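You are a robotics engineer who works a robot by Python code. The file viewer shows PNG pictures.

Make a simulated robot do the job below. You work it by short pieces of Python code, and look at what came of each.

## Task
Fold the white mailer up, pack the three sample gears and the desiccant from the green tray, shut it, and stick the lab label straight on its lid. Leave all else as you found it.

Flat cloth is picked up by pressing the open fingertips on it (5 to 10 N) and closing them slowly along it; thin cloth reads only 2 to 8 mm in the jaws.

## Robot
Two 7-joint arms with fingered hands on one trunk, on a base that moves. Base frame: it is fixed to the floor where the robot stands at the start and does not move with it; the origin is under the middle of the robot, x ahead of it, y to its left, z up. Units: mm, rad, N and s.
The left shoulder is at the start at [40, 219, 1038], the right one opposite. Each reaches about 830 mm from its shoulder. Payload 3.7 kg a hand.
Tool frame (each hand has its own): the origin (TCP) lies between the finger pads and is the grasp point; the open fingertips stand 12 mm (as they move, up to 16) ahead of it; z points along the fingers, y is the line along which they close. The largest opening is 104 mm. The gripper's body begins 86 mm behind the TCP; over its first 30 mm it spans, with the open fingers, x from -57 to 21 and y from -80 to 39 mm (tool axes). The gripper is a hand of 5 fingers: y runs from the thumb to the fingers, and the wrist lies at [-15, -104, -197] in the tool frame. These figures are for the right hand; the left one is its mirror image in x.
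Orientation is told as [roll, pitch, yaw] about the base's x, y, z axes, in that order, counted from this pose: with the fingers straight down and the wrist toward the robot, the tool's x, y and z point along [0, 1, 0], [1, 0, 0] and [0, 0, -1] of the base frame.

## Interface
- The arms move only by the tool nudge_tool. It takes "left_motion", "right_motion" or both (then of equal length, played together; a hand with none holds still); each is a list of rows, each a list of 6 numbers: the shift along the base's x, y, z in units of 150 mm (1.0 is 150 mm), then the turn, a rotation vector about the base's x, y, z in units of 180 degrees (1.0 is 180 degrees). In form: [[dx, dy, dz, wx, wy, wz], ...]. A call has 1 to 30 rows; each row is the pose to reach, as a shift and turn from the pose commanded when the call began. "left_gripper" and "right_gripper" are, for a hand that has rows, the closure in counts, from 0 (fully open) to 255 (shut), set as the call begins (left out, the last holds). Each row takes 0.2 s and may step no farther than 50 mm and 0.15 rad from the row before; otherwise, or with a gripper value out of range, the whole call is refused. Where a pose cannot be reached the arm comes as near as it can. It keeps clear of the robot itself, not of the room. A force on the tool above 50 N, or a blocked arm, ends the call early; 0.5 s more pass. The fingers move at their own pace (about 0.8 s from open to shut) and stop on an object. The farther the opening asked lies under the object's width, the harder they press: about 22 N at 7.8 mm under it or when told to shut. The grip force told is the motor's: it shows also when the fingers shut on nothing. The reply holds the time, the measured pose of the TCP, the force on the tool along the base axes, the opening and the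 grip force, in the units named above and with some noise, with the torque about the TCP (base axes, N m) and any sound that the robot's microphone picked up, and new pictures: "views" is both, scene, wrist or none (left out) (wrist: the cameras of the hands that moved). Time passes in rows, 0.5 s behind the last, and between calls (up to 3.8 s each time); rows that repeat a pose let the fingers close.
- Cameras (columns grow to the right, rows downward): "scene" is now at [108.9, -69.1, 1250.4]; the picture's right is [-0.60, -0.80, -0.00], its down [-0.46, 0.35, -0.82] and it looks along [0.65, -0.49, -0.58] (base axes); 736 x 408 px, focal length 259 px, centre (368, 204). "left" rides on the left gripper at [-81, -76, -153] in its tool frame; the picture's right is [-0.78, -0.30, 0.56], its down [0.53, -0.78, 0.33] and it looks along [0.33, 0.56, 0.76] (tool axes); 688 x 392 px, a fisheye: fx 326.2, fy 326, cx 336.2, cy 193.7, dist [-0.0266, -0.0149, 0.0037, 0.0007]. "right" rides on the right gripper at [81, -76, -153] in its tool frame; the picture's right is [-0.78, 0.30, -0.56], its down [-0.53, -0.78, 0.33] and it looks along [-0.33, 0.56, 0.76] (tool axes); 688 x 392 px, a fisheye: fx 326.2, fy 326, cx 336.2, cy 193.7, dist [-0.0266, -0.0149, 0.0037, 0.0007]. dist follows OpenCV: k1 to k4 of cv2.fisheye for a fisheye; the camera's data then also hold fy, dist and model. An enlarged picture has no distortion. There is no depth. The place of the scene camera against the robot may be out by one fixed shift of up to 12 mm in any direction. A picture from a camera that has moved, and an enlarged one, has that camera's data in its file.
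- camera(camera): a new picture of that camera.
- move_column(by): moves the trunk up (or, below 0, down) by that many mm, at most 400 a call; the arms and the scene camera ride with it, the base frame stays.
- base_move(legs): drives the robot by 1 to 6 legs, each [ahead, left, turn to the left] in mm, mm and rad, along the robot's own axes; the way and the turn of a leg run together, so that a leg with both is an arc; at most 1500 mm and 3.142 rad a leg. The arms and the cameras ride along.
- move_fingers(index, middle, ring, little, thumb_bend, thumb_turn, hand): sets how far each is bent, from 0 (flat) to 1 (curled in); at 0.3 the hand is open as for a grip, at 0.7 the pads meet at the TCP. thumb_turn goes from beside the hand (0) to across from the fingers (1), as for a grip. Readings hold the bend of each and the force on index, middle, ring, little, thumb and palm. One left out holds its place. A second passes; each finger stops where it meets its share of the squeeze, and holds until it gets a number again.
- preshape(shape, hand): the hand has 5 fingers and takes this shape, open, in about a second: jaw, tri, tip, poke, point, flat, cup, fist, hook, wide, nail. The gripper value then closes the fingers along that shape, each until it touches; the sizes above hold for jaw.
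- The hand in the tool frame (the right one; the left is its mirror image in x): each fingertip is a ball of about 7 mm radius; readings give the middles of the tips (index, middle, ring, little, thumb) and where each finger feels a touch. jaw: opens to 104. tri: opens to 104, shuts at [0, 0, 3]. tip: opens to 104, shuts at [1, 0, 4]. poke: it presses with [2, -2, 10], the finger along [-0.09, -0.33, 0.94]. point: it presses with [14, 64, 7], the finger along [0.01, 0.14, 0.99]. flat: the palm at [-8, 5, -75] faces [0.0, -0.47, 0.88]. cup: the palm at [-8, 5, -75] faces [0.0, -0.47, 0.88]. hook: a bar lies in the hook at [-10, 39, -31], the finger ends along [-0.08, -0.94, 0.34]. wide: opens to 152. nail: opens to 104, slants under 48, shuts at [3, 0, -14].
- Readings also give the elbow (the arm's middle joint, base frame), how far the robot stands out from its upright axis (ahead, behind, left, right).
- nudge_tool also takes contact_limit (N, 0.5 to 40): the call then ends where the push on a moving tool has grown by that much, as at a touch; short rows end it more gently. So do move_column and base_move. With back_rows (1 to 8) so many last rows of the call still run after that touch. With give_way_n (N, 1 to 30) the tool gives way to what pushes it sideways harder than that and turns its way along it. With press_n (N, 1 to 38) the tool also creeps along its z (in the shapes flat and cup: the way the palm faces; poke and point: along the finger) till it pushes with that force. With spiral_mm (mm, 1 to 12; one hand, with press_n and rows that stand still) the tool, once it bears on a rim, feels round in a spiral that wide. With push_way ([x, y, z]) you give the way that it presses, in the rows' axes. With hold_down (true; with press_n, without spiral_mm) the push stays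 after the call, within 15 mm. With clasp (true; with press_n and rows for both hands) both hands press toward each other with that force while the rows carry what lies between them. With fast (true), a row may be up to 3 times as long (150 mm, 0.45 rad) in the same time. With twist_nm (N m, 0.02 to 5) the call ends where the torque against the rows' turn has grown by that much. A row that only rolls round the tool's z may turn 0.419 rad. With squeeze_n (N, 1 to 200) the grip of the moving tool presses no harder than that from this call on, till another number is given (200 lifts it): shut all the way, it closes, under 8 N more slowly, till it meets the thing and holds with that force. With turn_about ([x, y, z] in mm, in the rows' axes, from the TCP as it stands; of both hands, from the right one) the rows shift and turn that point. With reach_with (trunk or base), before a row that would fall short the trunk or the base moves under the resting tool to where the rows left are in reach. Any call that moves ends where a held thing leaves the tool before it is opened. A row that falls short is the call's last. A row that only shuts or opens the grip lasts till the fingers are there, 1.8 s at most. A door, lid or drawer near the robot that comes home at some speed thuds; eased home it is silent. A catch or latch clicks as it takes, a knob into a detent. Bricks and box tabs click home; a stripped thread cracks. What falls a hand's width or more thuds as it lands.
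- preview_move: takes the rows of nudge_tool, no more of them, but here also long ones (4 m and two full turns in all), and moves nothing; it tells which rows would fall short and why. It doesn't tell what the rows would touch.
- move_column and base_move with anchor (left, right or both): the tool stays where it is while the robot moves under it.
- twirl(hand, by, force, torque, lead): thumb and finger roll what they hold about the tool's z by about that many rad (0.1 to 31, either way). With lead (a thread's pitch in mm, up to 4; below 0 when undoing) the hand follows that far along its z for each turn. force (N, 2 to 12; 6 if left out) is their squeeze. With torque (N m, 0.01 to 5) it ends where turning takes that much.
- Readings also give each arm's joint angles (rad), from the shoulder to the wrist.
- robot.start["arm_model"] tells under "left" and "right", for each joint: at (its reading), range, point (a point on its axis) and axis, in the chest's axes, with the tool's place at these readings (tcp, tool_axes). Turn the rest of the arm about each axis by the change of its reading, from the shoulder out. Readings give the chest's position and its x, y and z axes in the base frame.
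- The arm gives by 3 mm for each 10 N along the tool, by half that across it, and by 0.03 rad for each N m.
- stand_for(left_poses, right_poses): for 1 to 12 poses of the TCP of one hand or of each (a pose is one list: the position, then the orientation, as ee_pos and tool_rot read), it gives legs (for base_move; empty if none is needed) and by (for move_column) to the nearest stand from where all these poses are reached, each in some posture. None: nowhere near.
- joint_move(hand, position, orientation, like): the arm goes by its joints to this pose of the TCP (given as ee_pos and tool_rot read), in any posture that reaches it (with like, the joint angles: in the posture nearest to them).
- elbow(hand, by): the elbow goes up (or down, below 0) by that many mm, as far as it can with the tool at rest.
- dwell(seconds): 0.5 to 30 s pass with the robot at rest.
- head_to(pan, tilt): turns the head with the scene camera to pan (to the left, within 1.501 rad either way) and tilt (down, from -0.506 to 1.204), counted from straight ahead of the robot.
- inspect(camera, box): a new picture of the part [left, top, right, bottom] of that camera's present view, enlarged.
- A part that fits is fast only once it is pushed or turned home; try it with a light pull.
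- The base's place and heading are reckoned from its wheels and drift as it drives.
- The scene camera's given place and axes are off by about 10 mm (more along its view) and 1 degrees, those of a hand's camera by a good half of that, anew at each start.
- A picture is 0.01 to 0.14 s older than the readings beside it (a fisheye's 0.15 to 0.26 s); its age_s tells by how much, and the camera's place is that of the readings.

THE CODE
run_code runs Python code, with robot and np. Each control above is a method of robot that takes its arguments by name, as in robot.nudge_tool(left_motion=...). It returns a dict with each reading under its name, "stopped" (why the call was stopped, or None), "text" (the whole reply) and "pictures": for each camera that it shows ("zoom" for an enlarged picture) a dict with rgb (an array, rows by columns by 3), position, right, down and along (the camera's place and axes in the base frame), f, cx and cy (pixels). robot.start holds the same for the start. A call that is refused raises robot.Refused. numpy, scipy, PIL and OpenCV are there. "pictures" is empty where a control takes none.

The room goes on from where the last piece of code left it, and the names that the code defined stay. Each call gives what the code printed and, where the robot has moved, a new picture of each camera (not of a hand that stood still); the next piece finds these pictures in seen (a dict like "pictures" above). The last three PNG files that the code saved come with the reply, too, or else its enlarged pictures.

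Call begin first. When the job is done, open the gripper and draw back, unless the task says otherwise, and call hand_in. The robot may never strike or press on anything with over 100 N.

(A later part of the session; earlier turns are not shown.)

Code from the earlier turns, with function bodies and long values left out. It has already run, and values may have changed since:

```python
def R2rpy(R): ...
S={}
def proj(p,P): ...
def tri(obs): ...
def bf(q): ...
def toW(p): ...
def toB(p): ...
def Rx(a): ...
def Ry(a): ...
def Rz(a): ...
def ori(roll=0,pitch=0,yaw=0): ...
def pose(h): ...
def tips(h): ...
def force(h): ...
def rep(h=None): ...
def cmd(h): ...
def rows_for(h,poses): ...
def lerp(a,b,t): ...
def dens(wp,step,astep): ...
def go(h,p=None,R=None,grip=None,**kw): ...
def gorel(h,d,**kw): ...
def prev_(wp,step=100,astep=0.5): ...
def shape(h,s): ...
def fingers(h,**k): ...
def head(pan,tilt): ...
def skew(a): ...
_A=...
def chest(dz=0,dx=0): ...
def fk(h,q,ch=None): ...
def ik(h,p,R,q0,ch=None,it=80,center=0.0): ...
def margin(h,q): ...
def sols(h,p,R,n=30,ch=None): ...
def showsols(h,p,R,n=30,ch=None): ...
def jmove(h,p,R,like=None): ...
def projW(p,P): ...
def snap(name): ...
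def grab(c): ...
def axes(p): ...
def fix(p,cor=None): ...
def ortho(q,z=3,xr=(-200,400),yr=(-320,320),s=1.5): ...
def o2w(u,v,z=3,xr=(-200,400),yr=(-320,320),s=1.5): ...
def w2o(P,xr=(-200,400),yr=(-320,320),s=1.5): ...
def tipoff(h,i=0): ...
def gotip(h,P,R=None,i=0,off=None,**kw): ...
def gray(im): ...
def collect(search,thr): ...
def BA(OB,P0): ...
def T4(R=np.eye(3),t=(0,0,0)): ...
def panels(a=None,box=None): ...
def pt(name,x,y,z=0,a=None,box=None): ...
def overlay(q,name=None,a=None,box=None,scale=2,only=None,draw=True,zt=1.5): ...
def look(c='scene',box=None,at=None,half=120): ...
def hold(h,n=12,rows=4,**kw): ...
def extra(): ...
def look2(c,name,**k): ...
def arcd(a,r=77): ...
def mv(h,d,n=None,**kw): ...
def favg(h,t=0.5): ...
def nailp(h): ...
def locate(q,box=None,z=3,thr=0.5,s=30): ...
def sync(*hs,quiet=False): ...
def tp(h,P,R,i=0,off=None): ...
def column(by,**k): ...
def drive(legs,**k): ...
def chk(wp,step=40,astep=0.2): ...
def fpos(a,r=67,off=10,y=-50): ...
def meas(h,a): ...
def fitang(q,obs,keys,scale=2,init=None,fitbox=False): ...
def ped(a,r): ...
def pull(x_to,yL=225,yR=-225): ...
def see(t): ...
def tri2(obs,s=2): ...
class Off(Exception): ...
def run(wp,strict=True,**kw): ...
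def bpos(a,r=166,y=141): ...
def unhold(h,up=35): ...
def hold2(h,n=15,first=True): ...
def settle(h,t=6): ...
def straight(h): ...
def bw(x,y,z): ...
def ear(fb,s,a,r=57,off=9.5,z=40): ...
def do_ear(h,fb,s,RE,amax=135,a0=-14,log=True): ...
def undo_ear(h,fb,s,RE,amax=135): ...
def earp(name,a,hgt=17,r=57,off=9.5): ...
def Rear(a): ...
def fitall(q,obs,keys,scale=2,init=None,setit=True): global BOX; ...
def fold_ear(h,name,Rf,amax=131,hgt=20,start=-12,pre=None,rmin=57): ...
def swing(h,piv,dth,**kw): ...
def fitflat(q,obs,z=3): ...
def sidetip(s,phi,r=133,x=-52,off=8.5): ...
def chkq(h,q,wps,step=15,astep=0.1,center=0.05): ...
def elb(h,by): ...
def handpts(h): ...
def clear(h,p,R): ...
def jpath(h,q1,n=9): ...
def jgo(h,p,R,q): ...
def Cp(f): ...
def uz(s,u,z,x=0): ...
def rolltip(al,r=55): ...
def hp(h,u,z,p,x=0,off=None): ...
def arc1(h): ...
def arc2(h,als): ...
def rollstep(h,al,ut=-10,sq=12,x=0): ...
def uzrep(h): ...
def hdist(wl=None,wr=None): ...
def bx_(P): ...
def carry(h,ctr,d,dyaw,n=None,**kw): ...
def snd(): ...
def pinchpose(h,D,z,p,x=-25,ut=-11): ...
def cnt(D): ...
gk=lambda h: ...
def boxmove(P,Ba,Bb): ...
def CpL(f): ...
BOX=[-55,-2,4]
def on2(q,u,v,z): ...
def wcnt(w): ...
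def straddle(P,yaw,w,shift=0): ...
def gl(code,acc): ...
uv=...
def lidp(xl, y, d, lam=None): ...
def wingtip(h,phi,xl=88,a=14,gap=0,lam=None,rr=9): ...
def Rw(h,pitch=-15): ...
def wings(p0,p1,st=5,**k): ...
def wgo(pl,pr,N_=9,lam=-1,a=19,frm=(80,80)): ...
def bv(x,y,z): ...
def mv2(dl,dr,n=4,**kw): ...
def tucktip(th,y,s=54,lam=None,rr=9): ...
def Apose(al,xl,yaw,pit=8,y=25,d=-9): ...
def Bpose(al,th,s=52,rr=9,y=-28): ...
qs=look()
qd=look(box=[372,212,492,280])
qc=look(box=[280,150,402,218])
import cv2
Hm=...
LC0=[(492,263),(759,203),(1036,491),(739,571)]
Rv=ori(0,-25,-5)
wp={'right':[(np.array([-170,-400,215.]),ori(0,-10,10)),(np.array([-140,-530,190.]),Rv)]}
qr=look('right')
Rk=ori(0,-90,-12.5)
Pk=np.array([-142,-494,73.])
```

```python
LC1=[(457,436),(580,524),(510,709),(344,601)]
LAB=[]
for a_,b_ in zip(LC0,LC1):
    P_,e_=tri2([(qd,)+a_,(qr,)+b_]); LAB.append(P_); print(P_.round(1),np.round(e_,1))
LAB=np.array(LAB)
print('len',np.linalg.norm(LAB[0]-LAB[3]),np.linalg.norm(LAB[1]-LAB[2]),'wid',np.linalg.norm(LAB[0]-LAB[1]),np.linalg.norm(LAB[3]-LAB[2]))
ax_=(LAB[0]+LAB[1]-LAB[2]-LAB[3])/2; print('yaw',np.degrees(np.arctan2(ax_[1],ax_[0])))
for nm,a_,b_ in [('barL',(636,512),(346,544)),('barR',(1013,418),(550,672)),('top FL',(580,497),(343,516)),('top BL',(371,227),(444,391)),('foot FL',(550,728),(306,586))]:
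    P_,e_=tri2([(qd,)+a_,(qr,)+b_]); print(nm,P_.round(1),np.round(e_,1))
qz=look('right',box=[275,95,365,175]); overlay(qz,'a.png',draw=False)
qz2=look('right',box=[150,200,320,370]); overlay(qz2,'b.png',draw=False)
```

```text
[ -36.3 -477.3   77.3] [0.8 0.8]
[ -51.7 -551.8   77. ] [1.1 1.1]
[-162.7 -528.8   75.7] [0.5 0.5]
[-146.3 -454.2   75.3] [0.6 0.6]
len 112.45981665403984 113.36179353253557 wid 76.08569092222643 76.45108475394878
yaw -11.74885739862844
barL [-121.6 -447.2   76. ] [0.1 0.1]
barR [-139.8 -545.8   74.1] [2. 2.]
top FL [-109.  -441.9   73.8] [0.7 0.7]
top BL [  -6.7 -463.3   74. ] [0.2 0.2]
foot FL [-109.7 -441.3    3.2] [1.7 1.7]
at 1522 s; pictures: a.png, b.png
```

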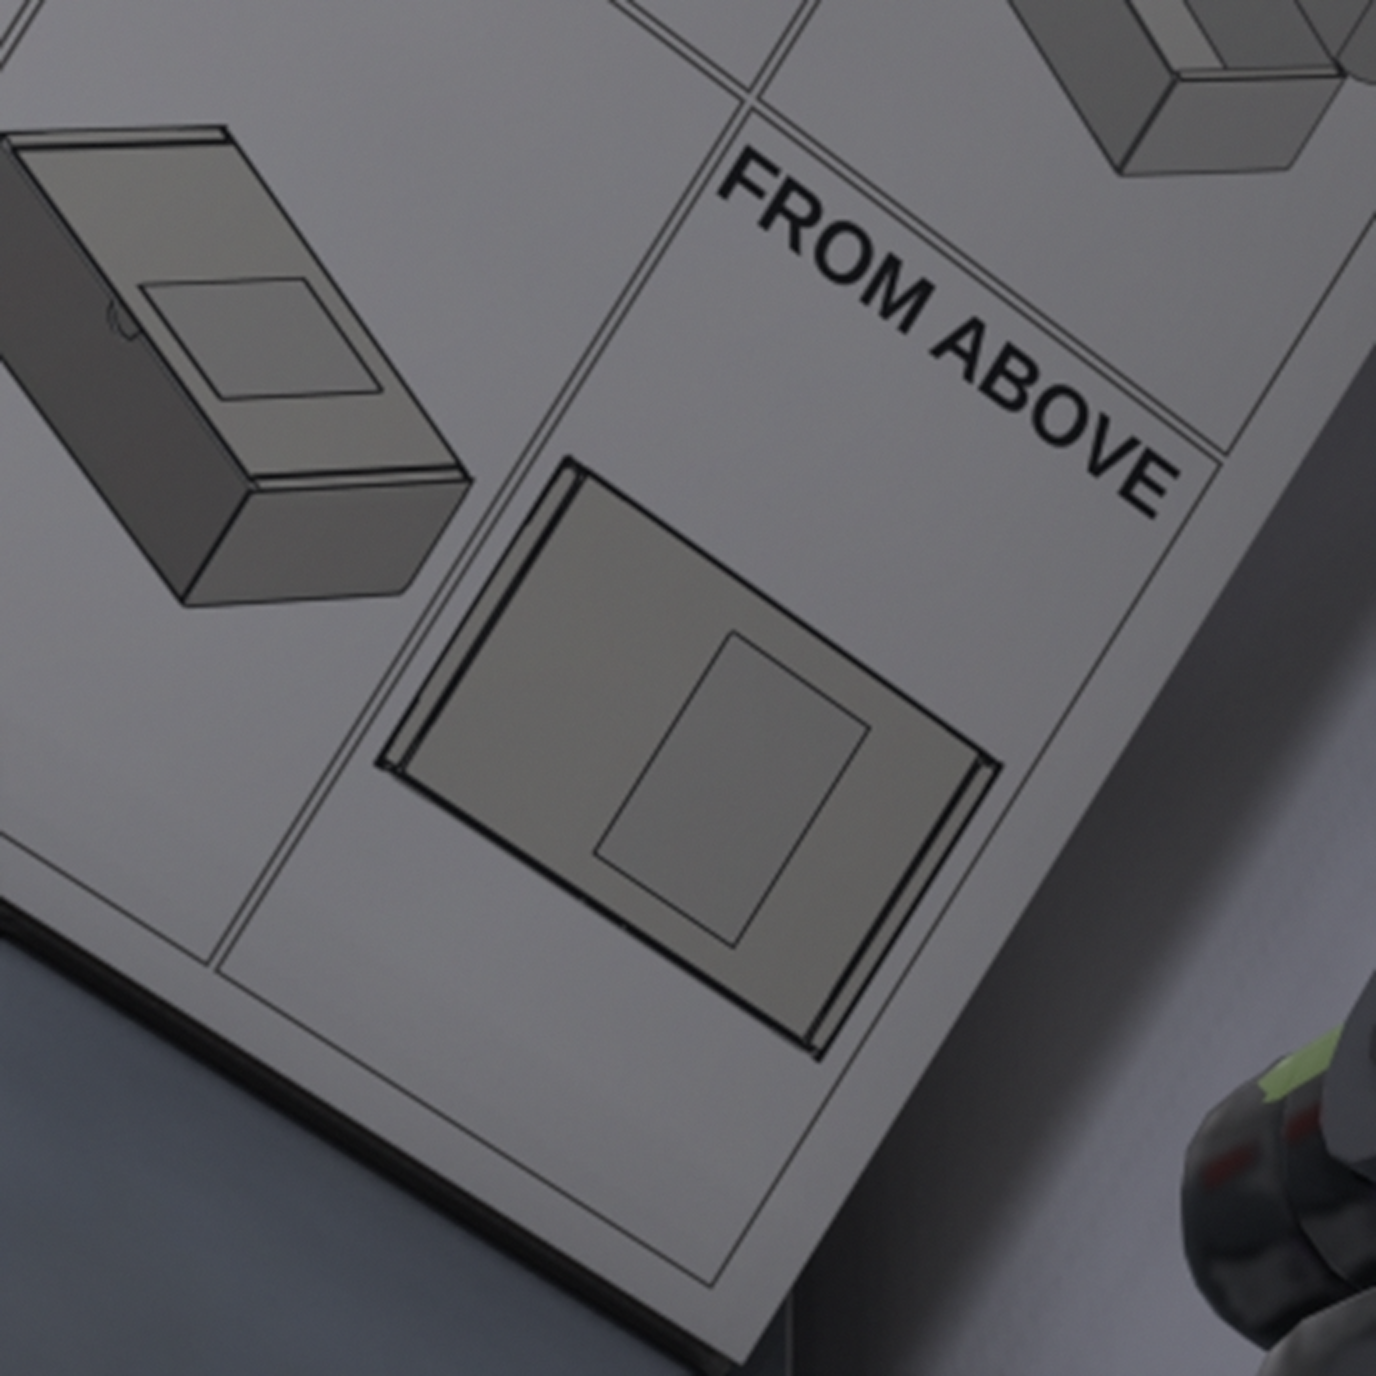

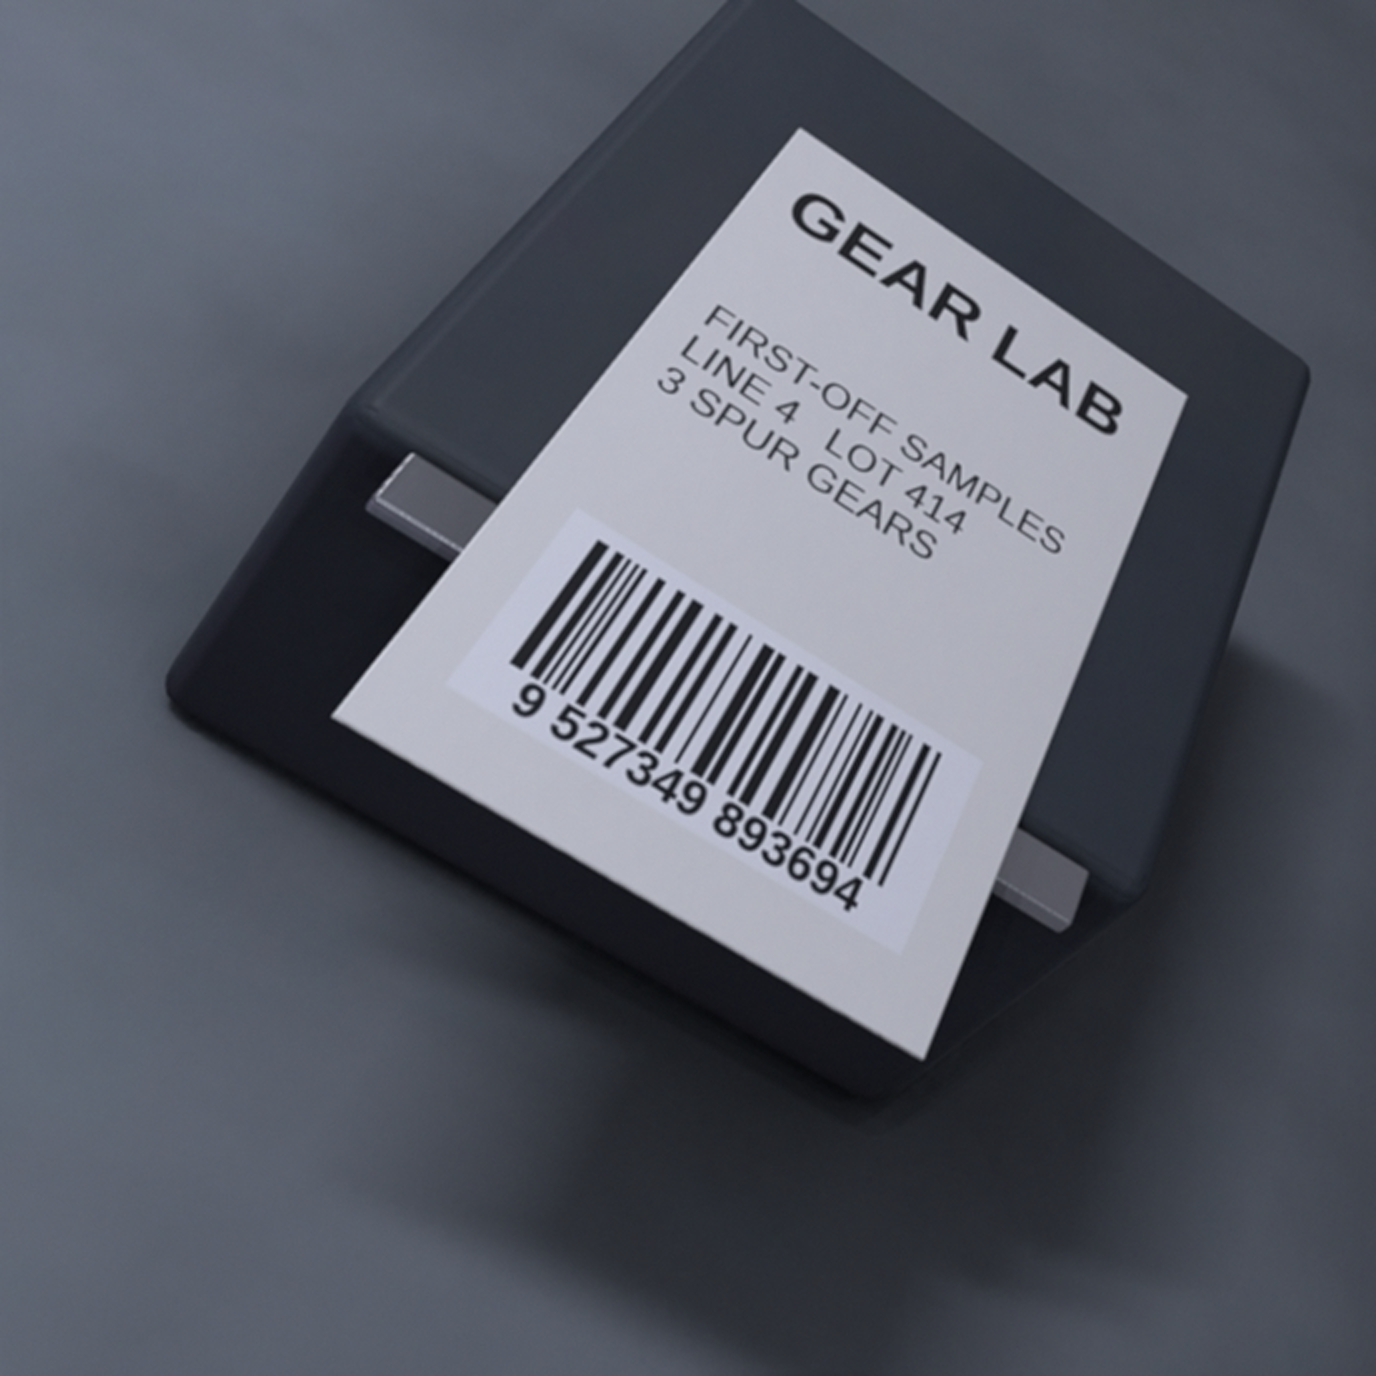

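```python
Hm=cv2.getPerspectiveTransform(np.float32([[568,457],[1002,766],[820,1060],[377,764]]),np.float32([[78,118.5],[78,-118.5],[-78,-118.5],[-78,118.5]]))
print(cv2.perspectiveTransform(np.float32([[[733,631],[870,728],[735,947],[594,853]]]),Hm).round(0))
LY=-11.8
ul=np.array([np.cos(np.radians(LY)),np.sin(np.radians(LY)),0])
LE=(LAB[2]+LAB[3])/2; LE[2]=75.8
Rk=ori(0,-90,LY); Pk=LE+ul*7
app=[(np.array([-235,-490,190.]),ori(0,-35,-8)),(np.array([-240,-475,150.]),ori(0,-60,LY)),(Pk-ul*80+np.array([0,0,15]),Rk)]
Rpl=ori(0,-78,BOX[2])
rest=[(Pk,Rk),(Pk+np.array([-20,0,50]),Rk),(np.array([-170,-300,140.]),ori(0,-88,0)),(bw(-110,-18,135),Rpl),(bw(-48,-18,103),Rpl)]
for k_ in range(1,len(app+rest)+1):
    chk({'right':(app+rest)[:k_]})
print([clear('right',*w_) for w_ in app])
print(prev_({'right':app+rest}) if False else '')
```

```text
[[[ 58.  18.]
  [ 58. -58.]
  [-57. -58.]
  [-58.  18.]]]
right min margin,joint,row (np.float64(0.25), 4, 2, 3) err 0.0 elbow|y| 515 q [ 1.44  2.16 -1.63  2.26  0.54 -0.27  1.04]
right min margin,joint,row (np.float64(0.03), 2, 5, 6) err 0.086 elbow|y| 515 q [ 2.32  2.54 -2.39  2.24 -0.59 -0.05  1.45]
right min margin,joint,row (np.float64(0.03), 2, 8, 9) err 0.542 elbow|y| 515 q [ 2.58  2.54 -2.54  1.77  0.54  0.88  0.06]
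right min margin,joint,row (np.float64(0.03), 2, 11, 12) err 0.675 elbow|y| 515 q [ 2.88  2.54 -2.54  1.57  0.3   0.8   0.2 ]
right min margin,joint,row (np.float64(0.03), 2, 13, 14) err 0.675 elbow|y| 515 q [ 2.78  2.54 -2.54  1.73  0.45  0.7   0.14]
right min margin,joint,row (np.float64(0.03), 2, 18, 19) err 1.091 elbow|y| 515 q [ 2.55  2.54 -2.54  2.29  0.78  0.69 -0.55]
right min margin,joint,row (np.float64(0.03), 1, 25, 26) err 3.006 elbow|y| 515 q [ 2.94  2.54 -2.54  2.48 -2.83  0.55 -2.97]
right min margin,joint,row (np.float64(0.03), 1, 27, 28) err 3.006 elbow|y| 515 q [ 2.94  2.54 -2.54  2.48 -2.83  0.5  -2.97]
[{'table': 216, 'disp': 135, 'tray': 776, 'box': 362, 'lid': 349}, {'table': 177, 'disp': 122, 'tray': 729, 'box': 316, 'lid': 350}, {'table': 96, 'disp': 90, 'tray': 712, 'box': 290, 'lid': 356}]
at 1522 s; pictures: none, as the robot has not moved
```

```python
wp={'right':[(np.array([-150,-400,215.]),ori(0,-10,10)),(np.array([-150,-280,215.]),ori(0,-10,20))]}
chk(wp); run(wp)
print(S['right_joint angles'])
Pi=np.array([-190,-340,200.]); Ri=ori(0,-88,0)
showsols('right',Pi,Ri)
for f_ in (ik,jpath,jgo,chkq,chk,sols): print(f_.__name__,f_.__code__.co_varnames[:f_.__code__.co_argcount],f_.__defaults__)
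```

```text
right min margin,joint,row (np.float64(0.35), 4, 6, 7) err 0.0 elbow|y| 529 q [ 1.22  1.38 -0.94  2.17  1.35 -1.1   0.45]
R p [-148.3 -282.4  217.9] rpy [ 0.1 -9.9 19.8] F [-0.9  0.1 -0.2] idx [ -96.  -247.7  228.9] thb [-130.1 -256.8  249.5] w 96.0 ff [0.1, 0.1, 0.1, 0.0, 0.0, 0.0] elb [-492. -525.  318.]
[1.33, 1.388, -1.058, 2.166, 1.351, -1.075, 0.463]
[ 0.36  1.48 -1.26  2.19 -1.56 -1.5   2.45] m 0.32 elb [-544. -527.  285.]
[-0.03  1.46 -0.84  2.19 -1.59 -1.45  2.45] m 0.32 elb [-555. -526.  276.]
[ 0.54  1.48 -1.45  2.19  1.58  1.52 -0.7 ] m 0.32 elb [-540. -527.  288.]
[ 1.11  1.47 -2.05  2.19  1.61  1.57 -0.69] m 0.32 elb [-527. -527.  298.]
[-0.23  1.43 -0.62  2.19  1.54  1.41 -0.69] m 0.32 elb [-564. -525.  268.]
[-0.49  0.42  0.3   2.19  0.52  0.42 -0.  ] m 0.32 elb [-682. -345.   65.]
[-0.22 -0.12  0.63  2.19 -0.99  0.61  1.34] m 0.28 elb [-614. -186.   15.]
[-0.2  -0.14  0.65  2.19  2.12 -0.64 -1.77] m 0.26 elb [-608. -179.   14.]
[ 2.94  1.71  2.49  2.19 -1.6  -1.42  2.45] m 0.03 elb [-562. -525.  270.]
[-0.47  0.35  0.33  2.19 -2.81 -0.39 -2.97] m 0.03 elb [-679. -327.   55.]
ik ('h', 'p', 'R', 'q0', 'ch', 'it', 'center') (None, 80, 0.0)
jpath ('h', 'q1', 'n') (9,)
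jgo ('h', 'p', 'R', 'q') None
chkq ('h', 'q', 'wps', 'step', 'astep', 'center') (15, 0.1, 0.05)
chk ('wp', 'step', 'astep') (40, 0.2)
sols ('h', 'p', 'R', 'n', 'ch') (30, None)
at 1525 s; pictures: scene, right
```

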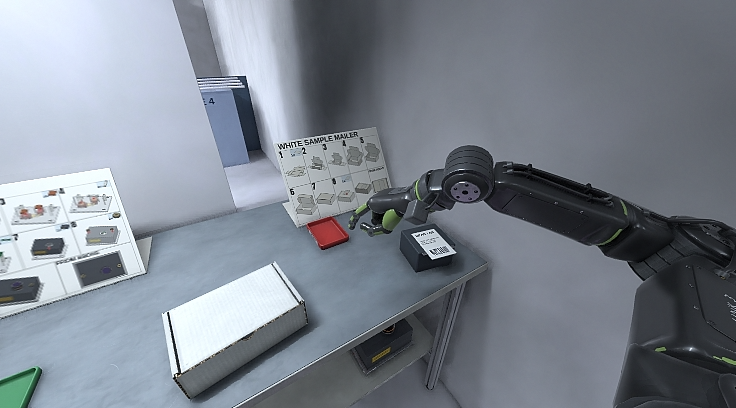

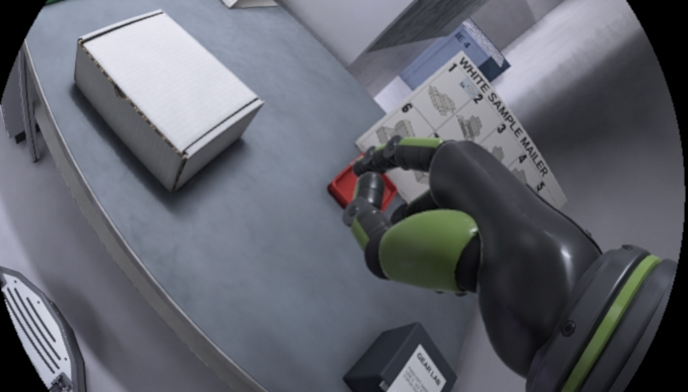

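```python
Pi=np.array([-200,-370,175.]); Ri=ori(0,-88,-5)
res_=ik('right',Pi,Ri,np.array([-0.25,0.75,-0.1,2.0,1.0,0.9,-0.3]))
print(res_)
qi=res_[0]
jpath('right',qi)
path=[(Pk-ul*80+np.array([0,0,15]),Rk)]+rest
for k_ in range(1,len(path)+1):
    print(chkq('right',qi,[(Pi,Ri)]+path[:k_]))
```

```text
(array([-0.631,  0.771,  0.125,  2.119,  1.102,  0.825, -0.5  ]), np.float64(3.630364029406664e-05))
[ -98. -245.  229.] elb [-491. -522.  319.] {'table': 219, 'disp': 197, 'tray': 615, 'box': 174, 'lid': 116}
[ -87. -183.  228.] elb [-475. -516.  293.] {'table': 219, 'disp': 201, 'tray': 556, 'box': 143, 'lid': 88}
[ -86. -137.  236.] elb [-469. -509.  260.] {'table': 218, 'disp': 215, 'tray': 517, 'box': 141, 'lid': 83}
[ -88. -116.  249.] elb [-475. -500.  222.] {'table': 205, 'disp': 193, 'tray': 503, 'box': 142, 'lid': 78}
[ -91. -123.  262.] elb [-495. -489.  186.] {'table': 188, 'disp': 166, 'tray': 515, 'box': 131, 'lid': 85}
[ -98. -157.  268.] elb [-528. -477.  154.] {'table': 155, 'disp': 147, 'tray': 548, 'box': 129, 'lid': 98}
[-113. -214.  264.] elb [-573. -464.  133.] {'table': 136, 'disp': 145, 'tray': 578, 'box': 143, 'lid': 118}
[-145. -284.  251.] elb [-625. -449.  125.] {'table': 139, 'disp': 106, 'tray': 595, 'box': 181, 'lid': 177}
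[-197. -355.  237.] elb [-682. -433.  134.] {'table': 143, 'disp': 116, 'tray': 627, 'box': 222, 'lid': 262}
right worst (0.39, 4, 1) of 11 err 0.0 jump 0.05 elbow|y| 429 q [-0.57  0.59  0.25  1.68  0.7   0.98 -0.03]
[-0.565  0.587  0.255  1.675  0.699  0.976 -0.031]
right worst (0.39, 4, 1) of 17 err 0.0 jump 0.05 elbow|y| 429 q [-0.25  0.58  0.16  1.42  0.59  0.92  0.05]
[-0.25   0.581  0.164  1.423  0.592  0.924  0.046]
right worst (0.39, 4, 1) of 21 err 0.0 jump 0.06 elbow|y| 429 q [-0.37  0.58  0.31  1.65  0.62  0.78  0.04]
[-0.372  0.576  0.307  1.648  0.615  0.778  0.037]
right worst (0.39, 4, 1) of 34 err 0.0 jump 0.06 elbow|y| 429 q [-0.42  0.36  0.1   2.03  0.46  0.57 -0.11]
[-0.416  0.361  0.095  2.028  0.461  0.569 -0.11 ]
right worst (0.35, 2, 53) of 53 err 0.0 jump 0.07 elbow|y| 429 q [-0.25 -0.06 -0.48  2.04  0.77  0.3  -1.02]
[-0.245 -0.056 -0.48   2.036  0.766  0.301 -1.024]
right worst (0.35, 2, 53) of 58 err 0.0 jump 0.07 elbow|y| 429 q [ 0.01  0.06 -0.58  1.77  1.02  0.5  -1.1 ]
[ 0.015  0.058 -0.583  1.769  1.023  0.496 -1.101]
at 1525 s; pictures: none, as the robot has not moved
```

```python
shape('right','tri')
run({'right':[(None,None)]*5},rg=wcnt(30),quiet=True)
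jgo('right',Pi,Ri,qi)
print(S['right_joint angles']); snd()
run({'right':[(None,None)]*8},rg=255,squeeze_n=10)
print(S['right_fingertips'],S['right_finger forces'])
qs=look(); uv=proj(qs,Pi)[0]; print(uv)
qd2=look(box=[uv[0]-40,uv[1]-35,uv[0]+90,uv[1]+55]); overlay(qd2,'a.png',draw=False)
qr=look('right'); overlay(qr,'b.png',draw=False)
```

```text
tri [0.3, 0.33, 0.96, 0.97, 0.33, 0.97] [[9.5, 58.1, 2.8], [-9.8, 55.3, 4.0], [-24.8, -8.0, -56.5], [-36.5, -8.9, -63.4], [2.2, -54.0, 3.3]]
Traceback (most recent call last):
  File "code222", line 4, in <module>
    jgo('right',Pi,Ri,qi)
    ~~~^^^^^^^^^^^^^^^^^^
  File "code86", line 2, in jgo
    upd(robot.joint_move(hand=h,position=[float(x) for x in toB(p)],orientation=[float(x) for x in R2rpy(RW@R)],like=[float(x) for x in q]))
        ~~~~~~~~~~~~~~~~^^^^^^^^^^^^^^^^^^^^^^^^^^^^^^^^^^^^^^^^^^^^^^^^^^^^^^^^^^^^^^^^^^^^^^^^^^^^^^^^^^^^^^^^^^^^^^^^^^^^^^^^^^^^^^^^^^^
Refused: it found no way there; nothing moved
at 1528 s; pictures: scene, right
```

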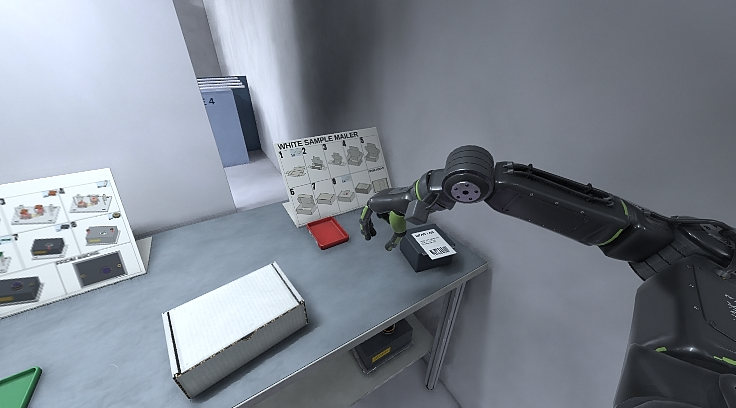

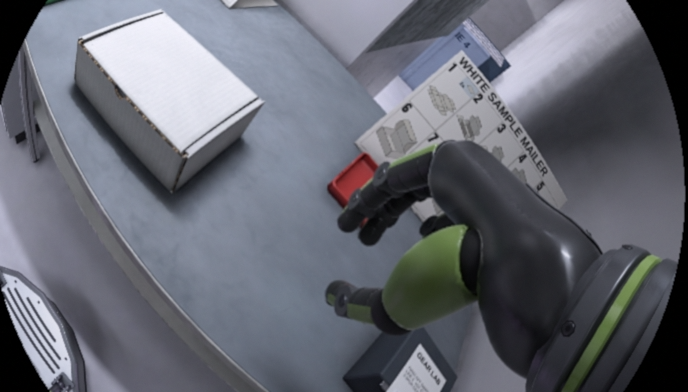

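```python
q0_=np.array(S['right_joint angles'])
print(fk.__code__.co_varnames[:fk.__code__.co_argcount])
o_=fk('right',q0_); print([np.round(x_,2) for x_ in o_[:2]], pose('right'))
for t_ in (0.33,0.66,1.0):
    o_=fk('right',q0_+(qi-q0_)*t_); print(t_,np.round(o_[0]),np.round(np.degrees(R2rpy(o_[1]))))
```

```text
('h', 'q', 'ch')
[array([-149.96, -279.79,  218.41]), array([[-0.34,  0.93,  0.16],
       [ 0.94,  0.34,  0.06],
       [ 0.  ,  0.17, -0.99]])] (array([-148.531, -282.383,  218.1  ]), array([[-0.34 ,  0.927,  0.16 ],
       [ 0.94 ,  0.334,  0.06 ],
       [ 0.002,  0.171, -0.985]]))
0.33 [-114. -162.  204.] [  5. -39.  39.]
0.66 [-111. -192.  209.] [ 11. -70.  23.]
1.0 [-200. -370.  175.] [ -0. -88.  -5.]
at 1528 s; pictures: none, as the robot has not moved
```

```python
for t_ in (0.33,0.66,1.0):
    qq=q0_+(qi-q0_)*t_
    o_=fk('right',qq)
    try:
        jgo('right',o_[0],o_[1],qq)
    except robot.Refused as e_:
        print('refused',t_,e_); break
    print(np.round(qq,2),S['right_joint angles']); snd()
```

```text
R p [-113.4 -160.8  204.1] rpy [  4.5 -39.1  39. ] F [ 0.1 -0.1 -1.1] idx [-104.6 -141.5  215.6] thb [-125.2 -171.   187.5] w 29.8 ff [0.0, 0.0, 0.1, 0.0, 0.1, 0.0] elb [-470. -508.  235.]
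[0.698, 1.183, -0.674, 2.159, 1.248, -0.457, 0.173]
[ 0.68  1.18 -0.67  2.15  1.27 -0.45  0.15] [0.698, 1.183, -0.674, 2.159, 1.248, -0.457, 0.173]
refused 0.66 it found no way there; nothing moved
at 1530 s; pictures: scene, right
```

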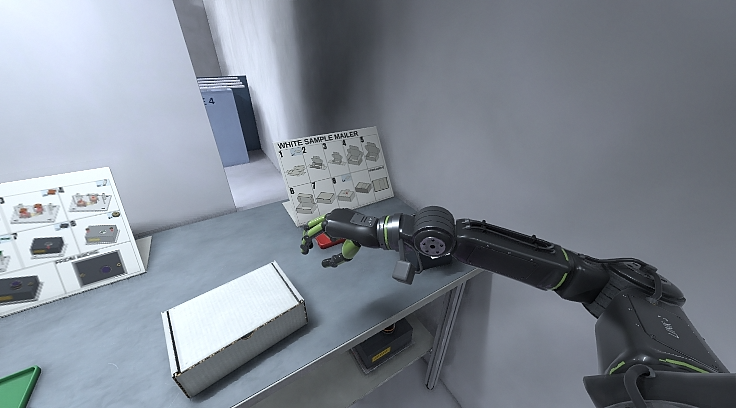

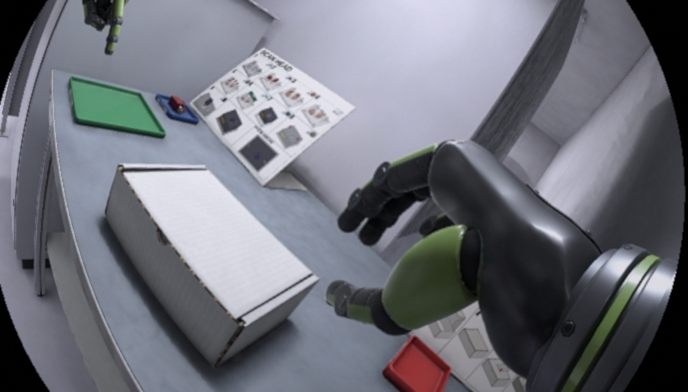

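```python
q1_=np.array(S['right_joint angles'])
wps=[tuple(fk('right',q1_+(qi-q1_)*t_)[:2]) for t_ in np.linspace(0,1,7)[1:]]
chk({'right':wps})
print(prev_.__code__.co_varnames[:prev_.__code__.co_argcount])
try:
    print(prev_({'right':wps})[:900])
    print(prev_({'right':wps+path})[:900])
except Exception as e_: print('err',e_)
```

```text
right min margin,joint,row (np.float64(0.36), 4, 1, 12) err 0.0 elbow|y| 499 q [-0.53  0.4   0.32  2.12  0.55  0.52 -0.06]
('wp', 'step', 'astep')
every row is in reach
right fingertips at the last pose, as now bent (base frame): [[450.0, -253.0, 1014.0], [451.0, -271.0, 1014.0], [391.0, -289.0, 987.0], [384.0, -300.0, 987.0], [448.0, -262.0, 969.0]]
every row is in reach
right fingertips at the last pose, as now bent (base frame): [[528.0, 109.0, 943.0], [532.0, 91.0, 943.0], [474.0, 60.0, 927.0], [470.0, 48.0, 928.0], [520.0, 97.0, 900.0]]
at 1530 s; pictures: scene
```

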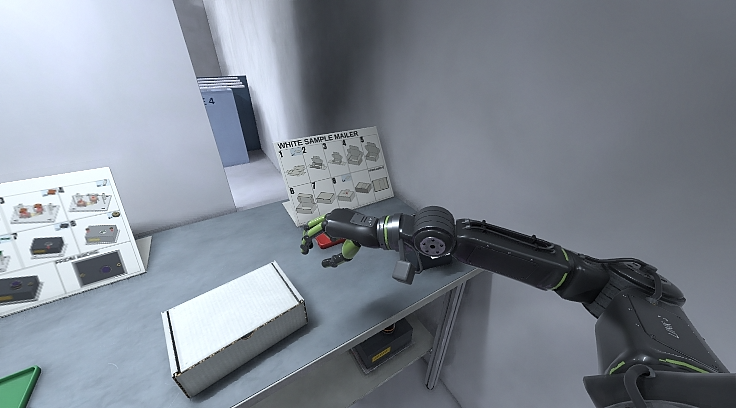

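```python
for w_ in [wps[:2],wps[2:4],wps[4:]]:
    run({'right':w_},step=20,astep=0.08); print(S['right_joint angles']); snd()
```

```text
R p [-109.5 -157.   210.4] rpy [  7.3 -61.4  33.5] F [-0.4  0.7  0.6] idx [-104.1 -141.9  228.5] thb [-116.2 -161.8  189.1] w 29.8 ff [0.0, 0.0, 0.0, 0.0, 0.0, 0.0] elb [-504. -485.  170.]
[0.257, 1.037, -0.407, 2.154, 0.929, -0.042, 0.209]
R p [-126.2 -241.1  199. ] rpy [ 17.9 -77.9   5.2] F [-0.3 -0.2 -0.7] idx [-121.7 -230.7  220.3] thb [-127.9 -241.   176.3] w 29.8 ff [0.0, 0.0, 0.0, 0.1, 0.1, 0.1] elb [-592. -429.   93.]
[-0.213, 0.745, -0.021, 2.14, 0.778, 0.246, 0.026]
R p [-202.2 -370.   173.8] rpy [ -5.9 -87.8   1. ] F [-0.9  0.2  0.3] idx [-196.8 -361.2  195.6] thb [-200.1 -371.   151.1] w 29.8 ff [0.0, 0.1, 0.0, 0.0, 0.0, 0.0] elb [-698. -363.   79.]
[-0.564, 0.475, 0.284, 2.126, 0.691, 0.564, -0.178]
at 1537 s; pictures: scene, right
```

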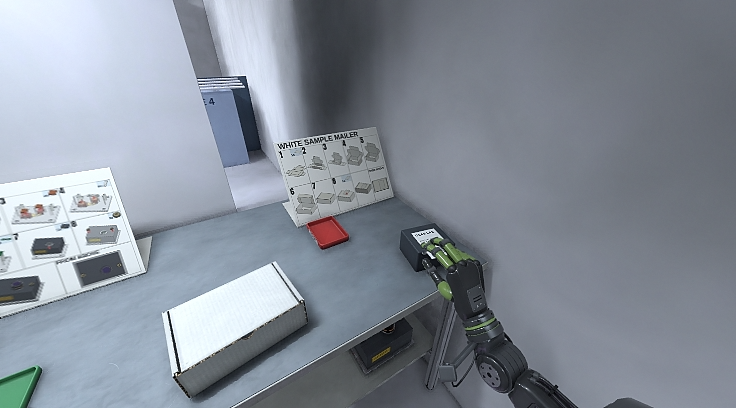

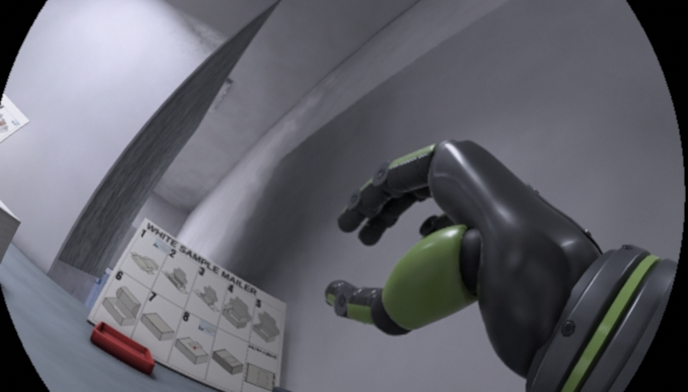

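```python
run({'right':[(None,None)]*8},rg=255,squeeze_n=10)
print(S['right_fingertips'],S['right_finger forces'],S['right_bend'])
qs=look(); uv=proj(qs,Pi)[0]; print(uv)
qd2=look(box=[uv[0]-50,uv[1]-25,uv[0]+80,uv[1]+65]); overlay(qd2,'a.png',draw=False)
qr=look('right'); overlay(qr,'b.png',draw=False)
ql=look('left'); print(proj(ql,Pi))
```

```text
R p [-202.2 -370.   173.8] rpy [ -6.  -87.8   1.1] F [-0.1 -0.8 -0.6] idx [-197.4 -362.8  176.4] thb [-199.8 -370.8  170.1] w 0.0 ff [0.0, 0.0, 0.0, 0.0, 0.1, 0.1] elb [-698. -363.   79.]
[[7.6, 2.8, 4.1], [-10.0, 1.7, 2.2], [-24.6, -6.3, -65.2], [-36.7, -4.8, -69.5], [-0.6, -3.6, 2.6]] [0.0, 0.0, 0.0, 0.0, 0.1, 0.1] [0.71, 0.71, 1.0, 1.0, 0.7, 1.0]
[426.857 253.369]
[[ 493.206 -143.481]]
at 1540 s; pictures: scene, right, a.png, b.png
```

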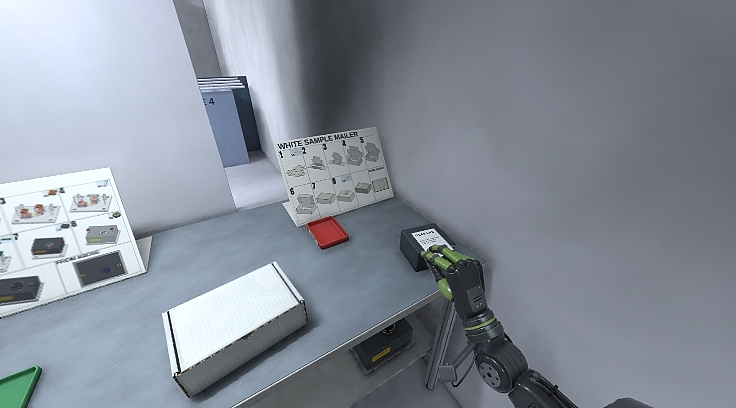

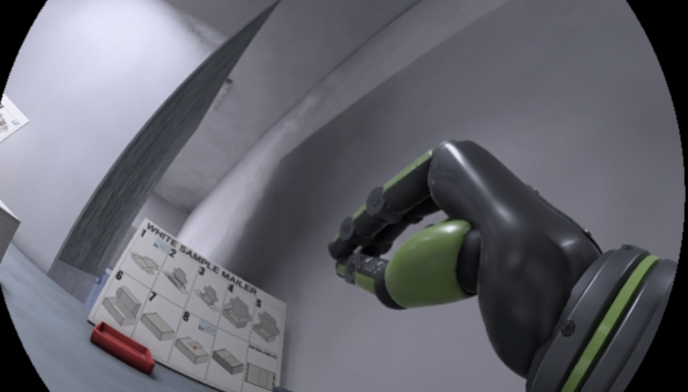

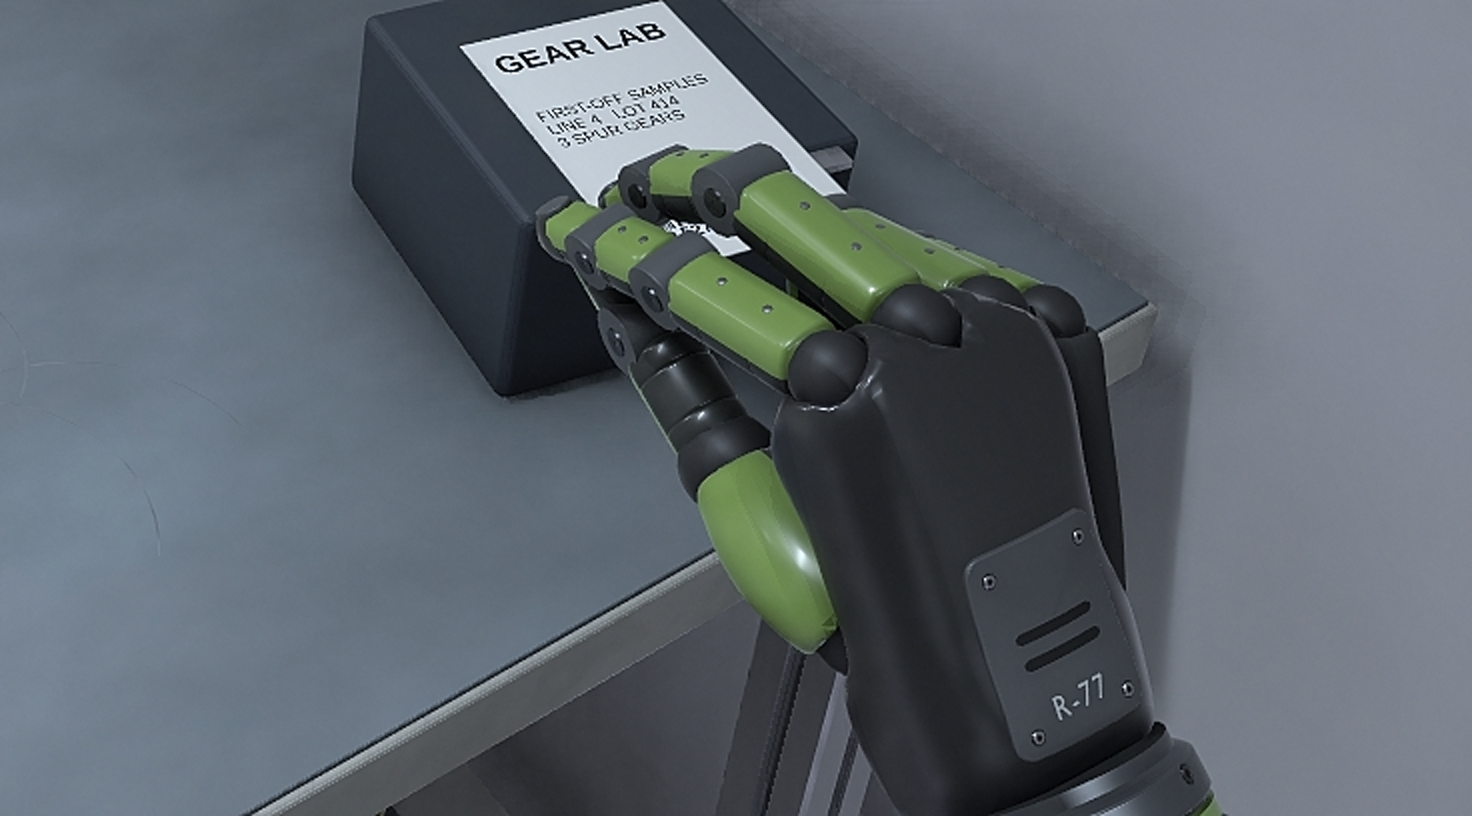

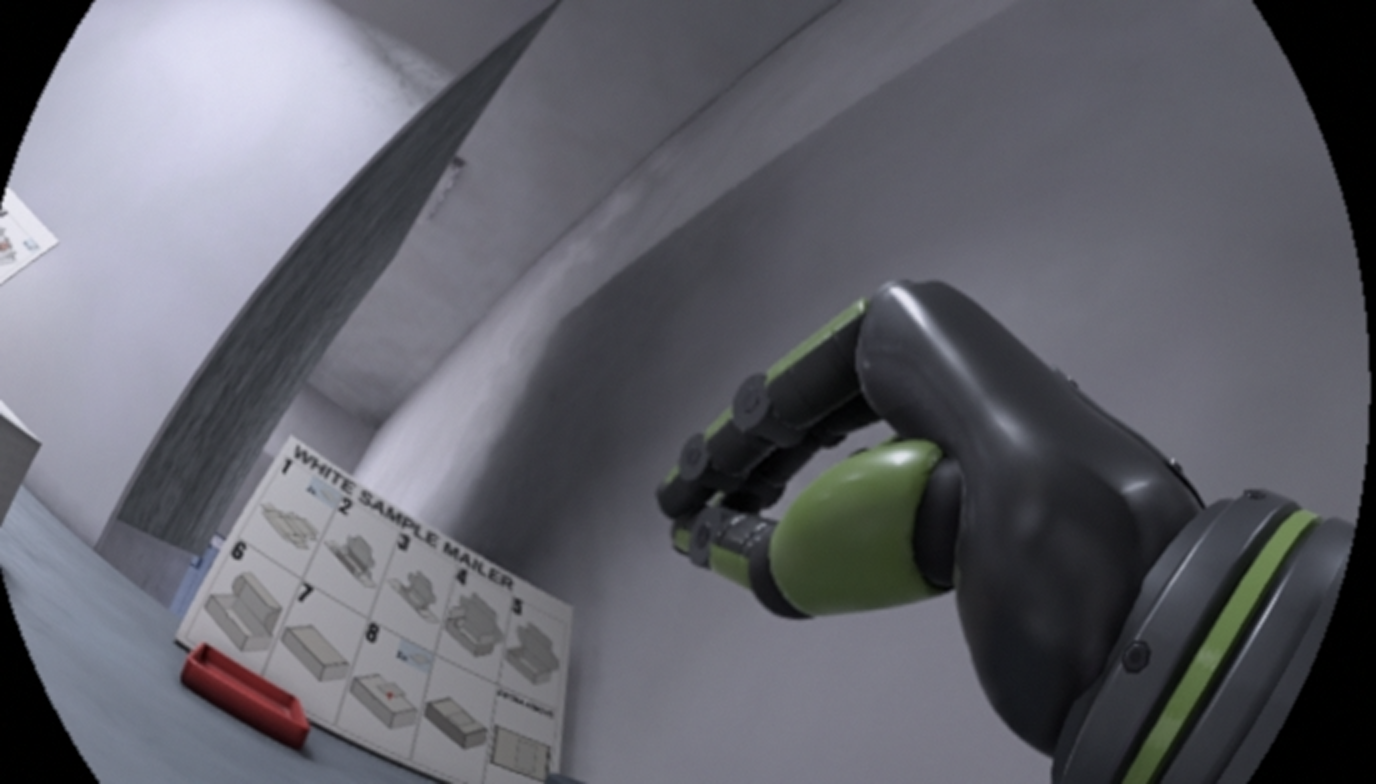

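```python
pr,Rr_=pose('right')
for nm,a_,b_ in [('thumb IP',(618,342),(702,541)),('idx DIP',(586,260),(691,457)),('idx PIP',(655,292),(750,404)),('thumb MCP',(722,462),(795,568))]:
    P_,e_=tri2([(qd2,)+a_,(qr,)+b_]); print(nm,(Rr_.T@(P_-pr)).round(1),np.round(e_,1))
run({'right':[(None,None)]*7},rg=wcnt(30),quiet=True); print(S['right_fingertips'])
wp={'right':[(Pk-ul*75+np.array([0,0,60]),Rk),(Pk-ul*55,Rk)]}
chk(wp); run(wp,step=20); sync(); print(S['right_joint angles'])
qr=look('right'); overlay(qr,'b.png',draw=False)
qs=look(); uv=proj(qs,Pk)[0]
qd2=look(box=[uv[0]-65,uv[1]-40,uv[0]+65,uv[1]+40]); overlay(qd2,'a.png',draw=False)
```

```text
thumb IP [  8.4 -15.6 -16.3] [0.7 0.7]
idx DIP [ 16.6   8.  -11. ] [1. 1.]
idx PIP [ 17.   17.1 -34. ] [0.9 0.9]
thumb MCP [  3.4 -26.1 -49. ] [0.1 0.1]
[[8.5, 22.4, 4.3], [-9.0, 21.8, 3.8], [-24.5, -7.5, -54.6], [-36.4, -9.2, -60.0], [-0.4, -23.3, 2.8]]
right min margin,joint,row (np.float64(0.49), 4, 0, 5) err 0.0 elbow|y| 359 q [-0.39  0.41  0.38  1.57  0.34  0.89  0.22]
R p [-200.6 -481.6   76.1] rpy [-20.3 -89.7   8.7] F [ 0.5 -0.3  0.2] idx [-194.5 -474.2   98.5] thb [-198.  -482.6   52.8] w 30.1 ff [0.0, 0.0, 0.0, 0.0, 0.0, 0.0] elb [-663. -382.   77.]
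[-0.452, 0.559, 0.236, 1.578, 0.616, 0.955, 0.023]
at 1546 s; pictures: scene, right, b.png, a.png
```

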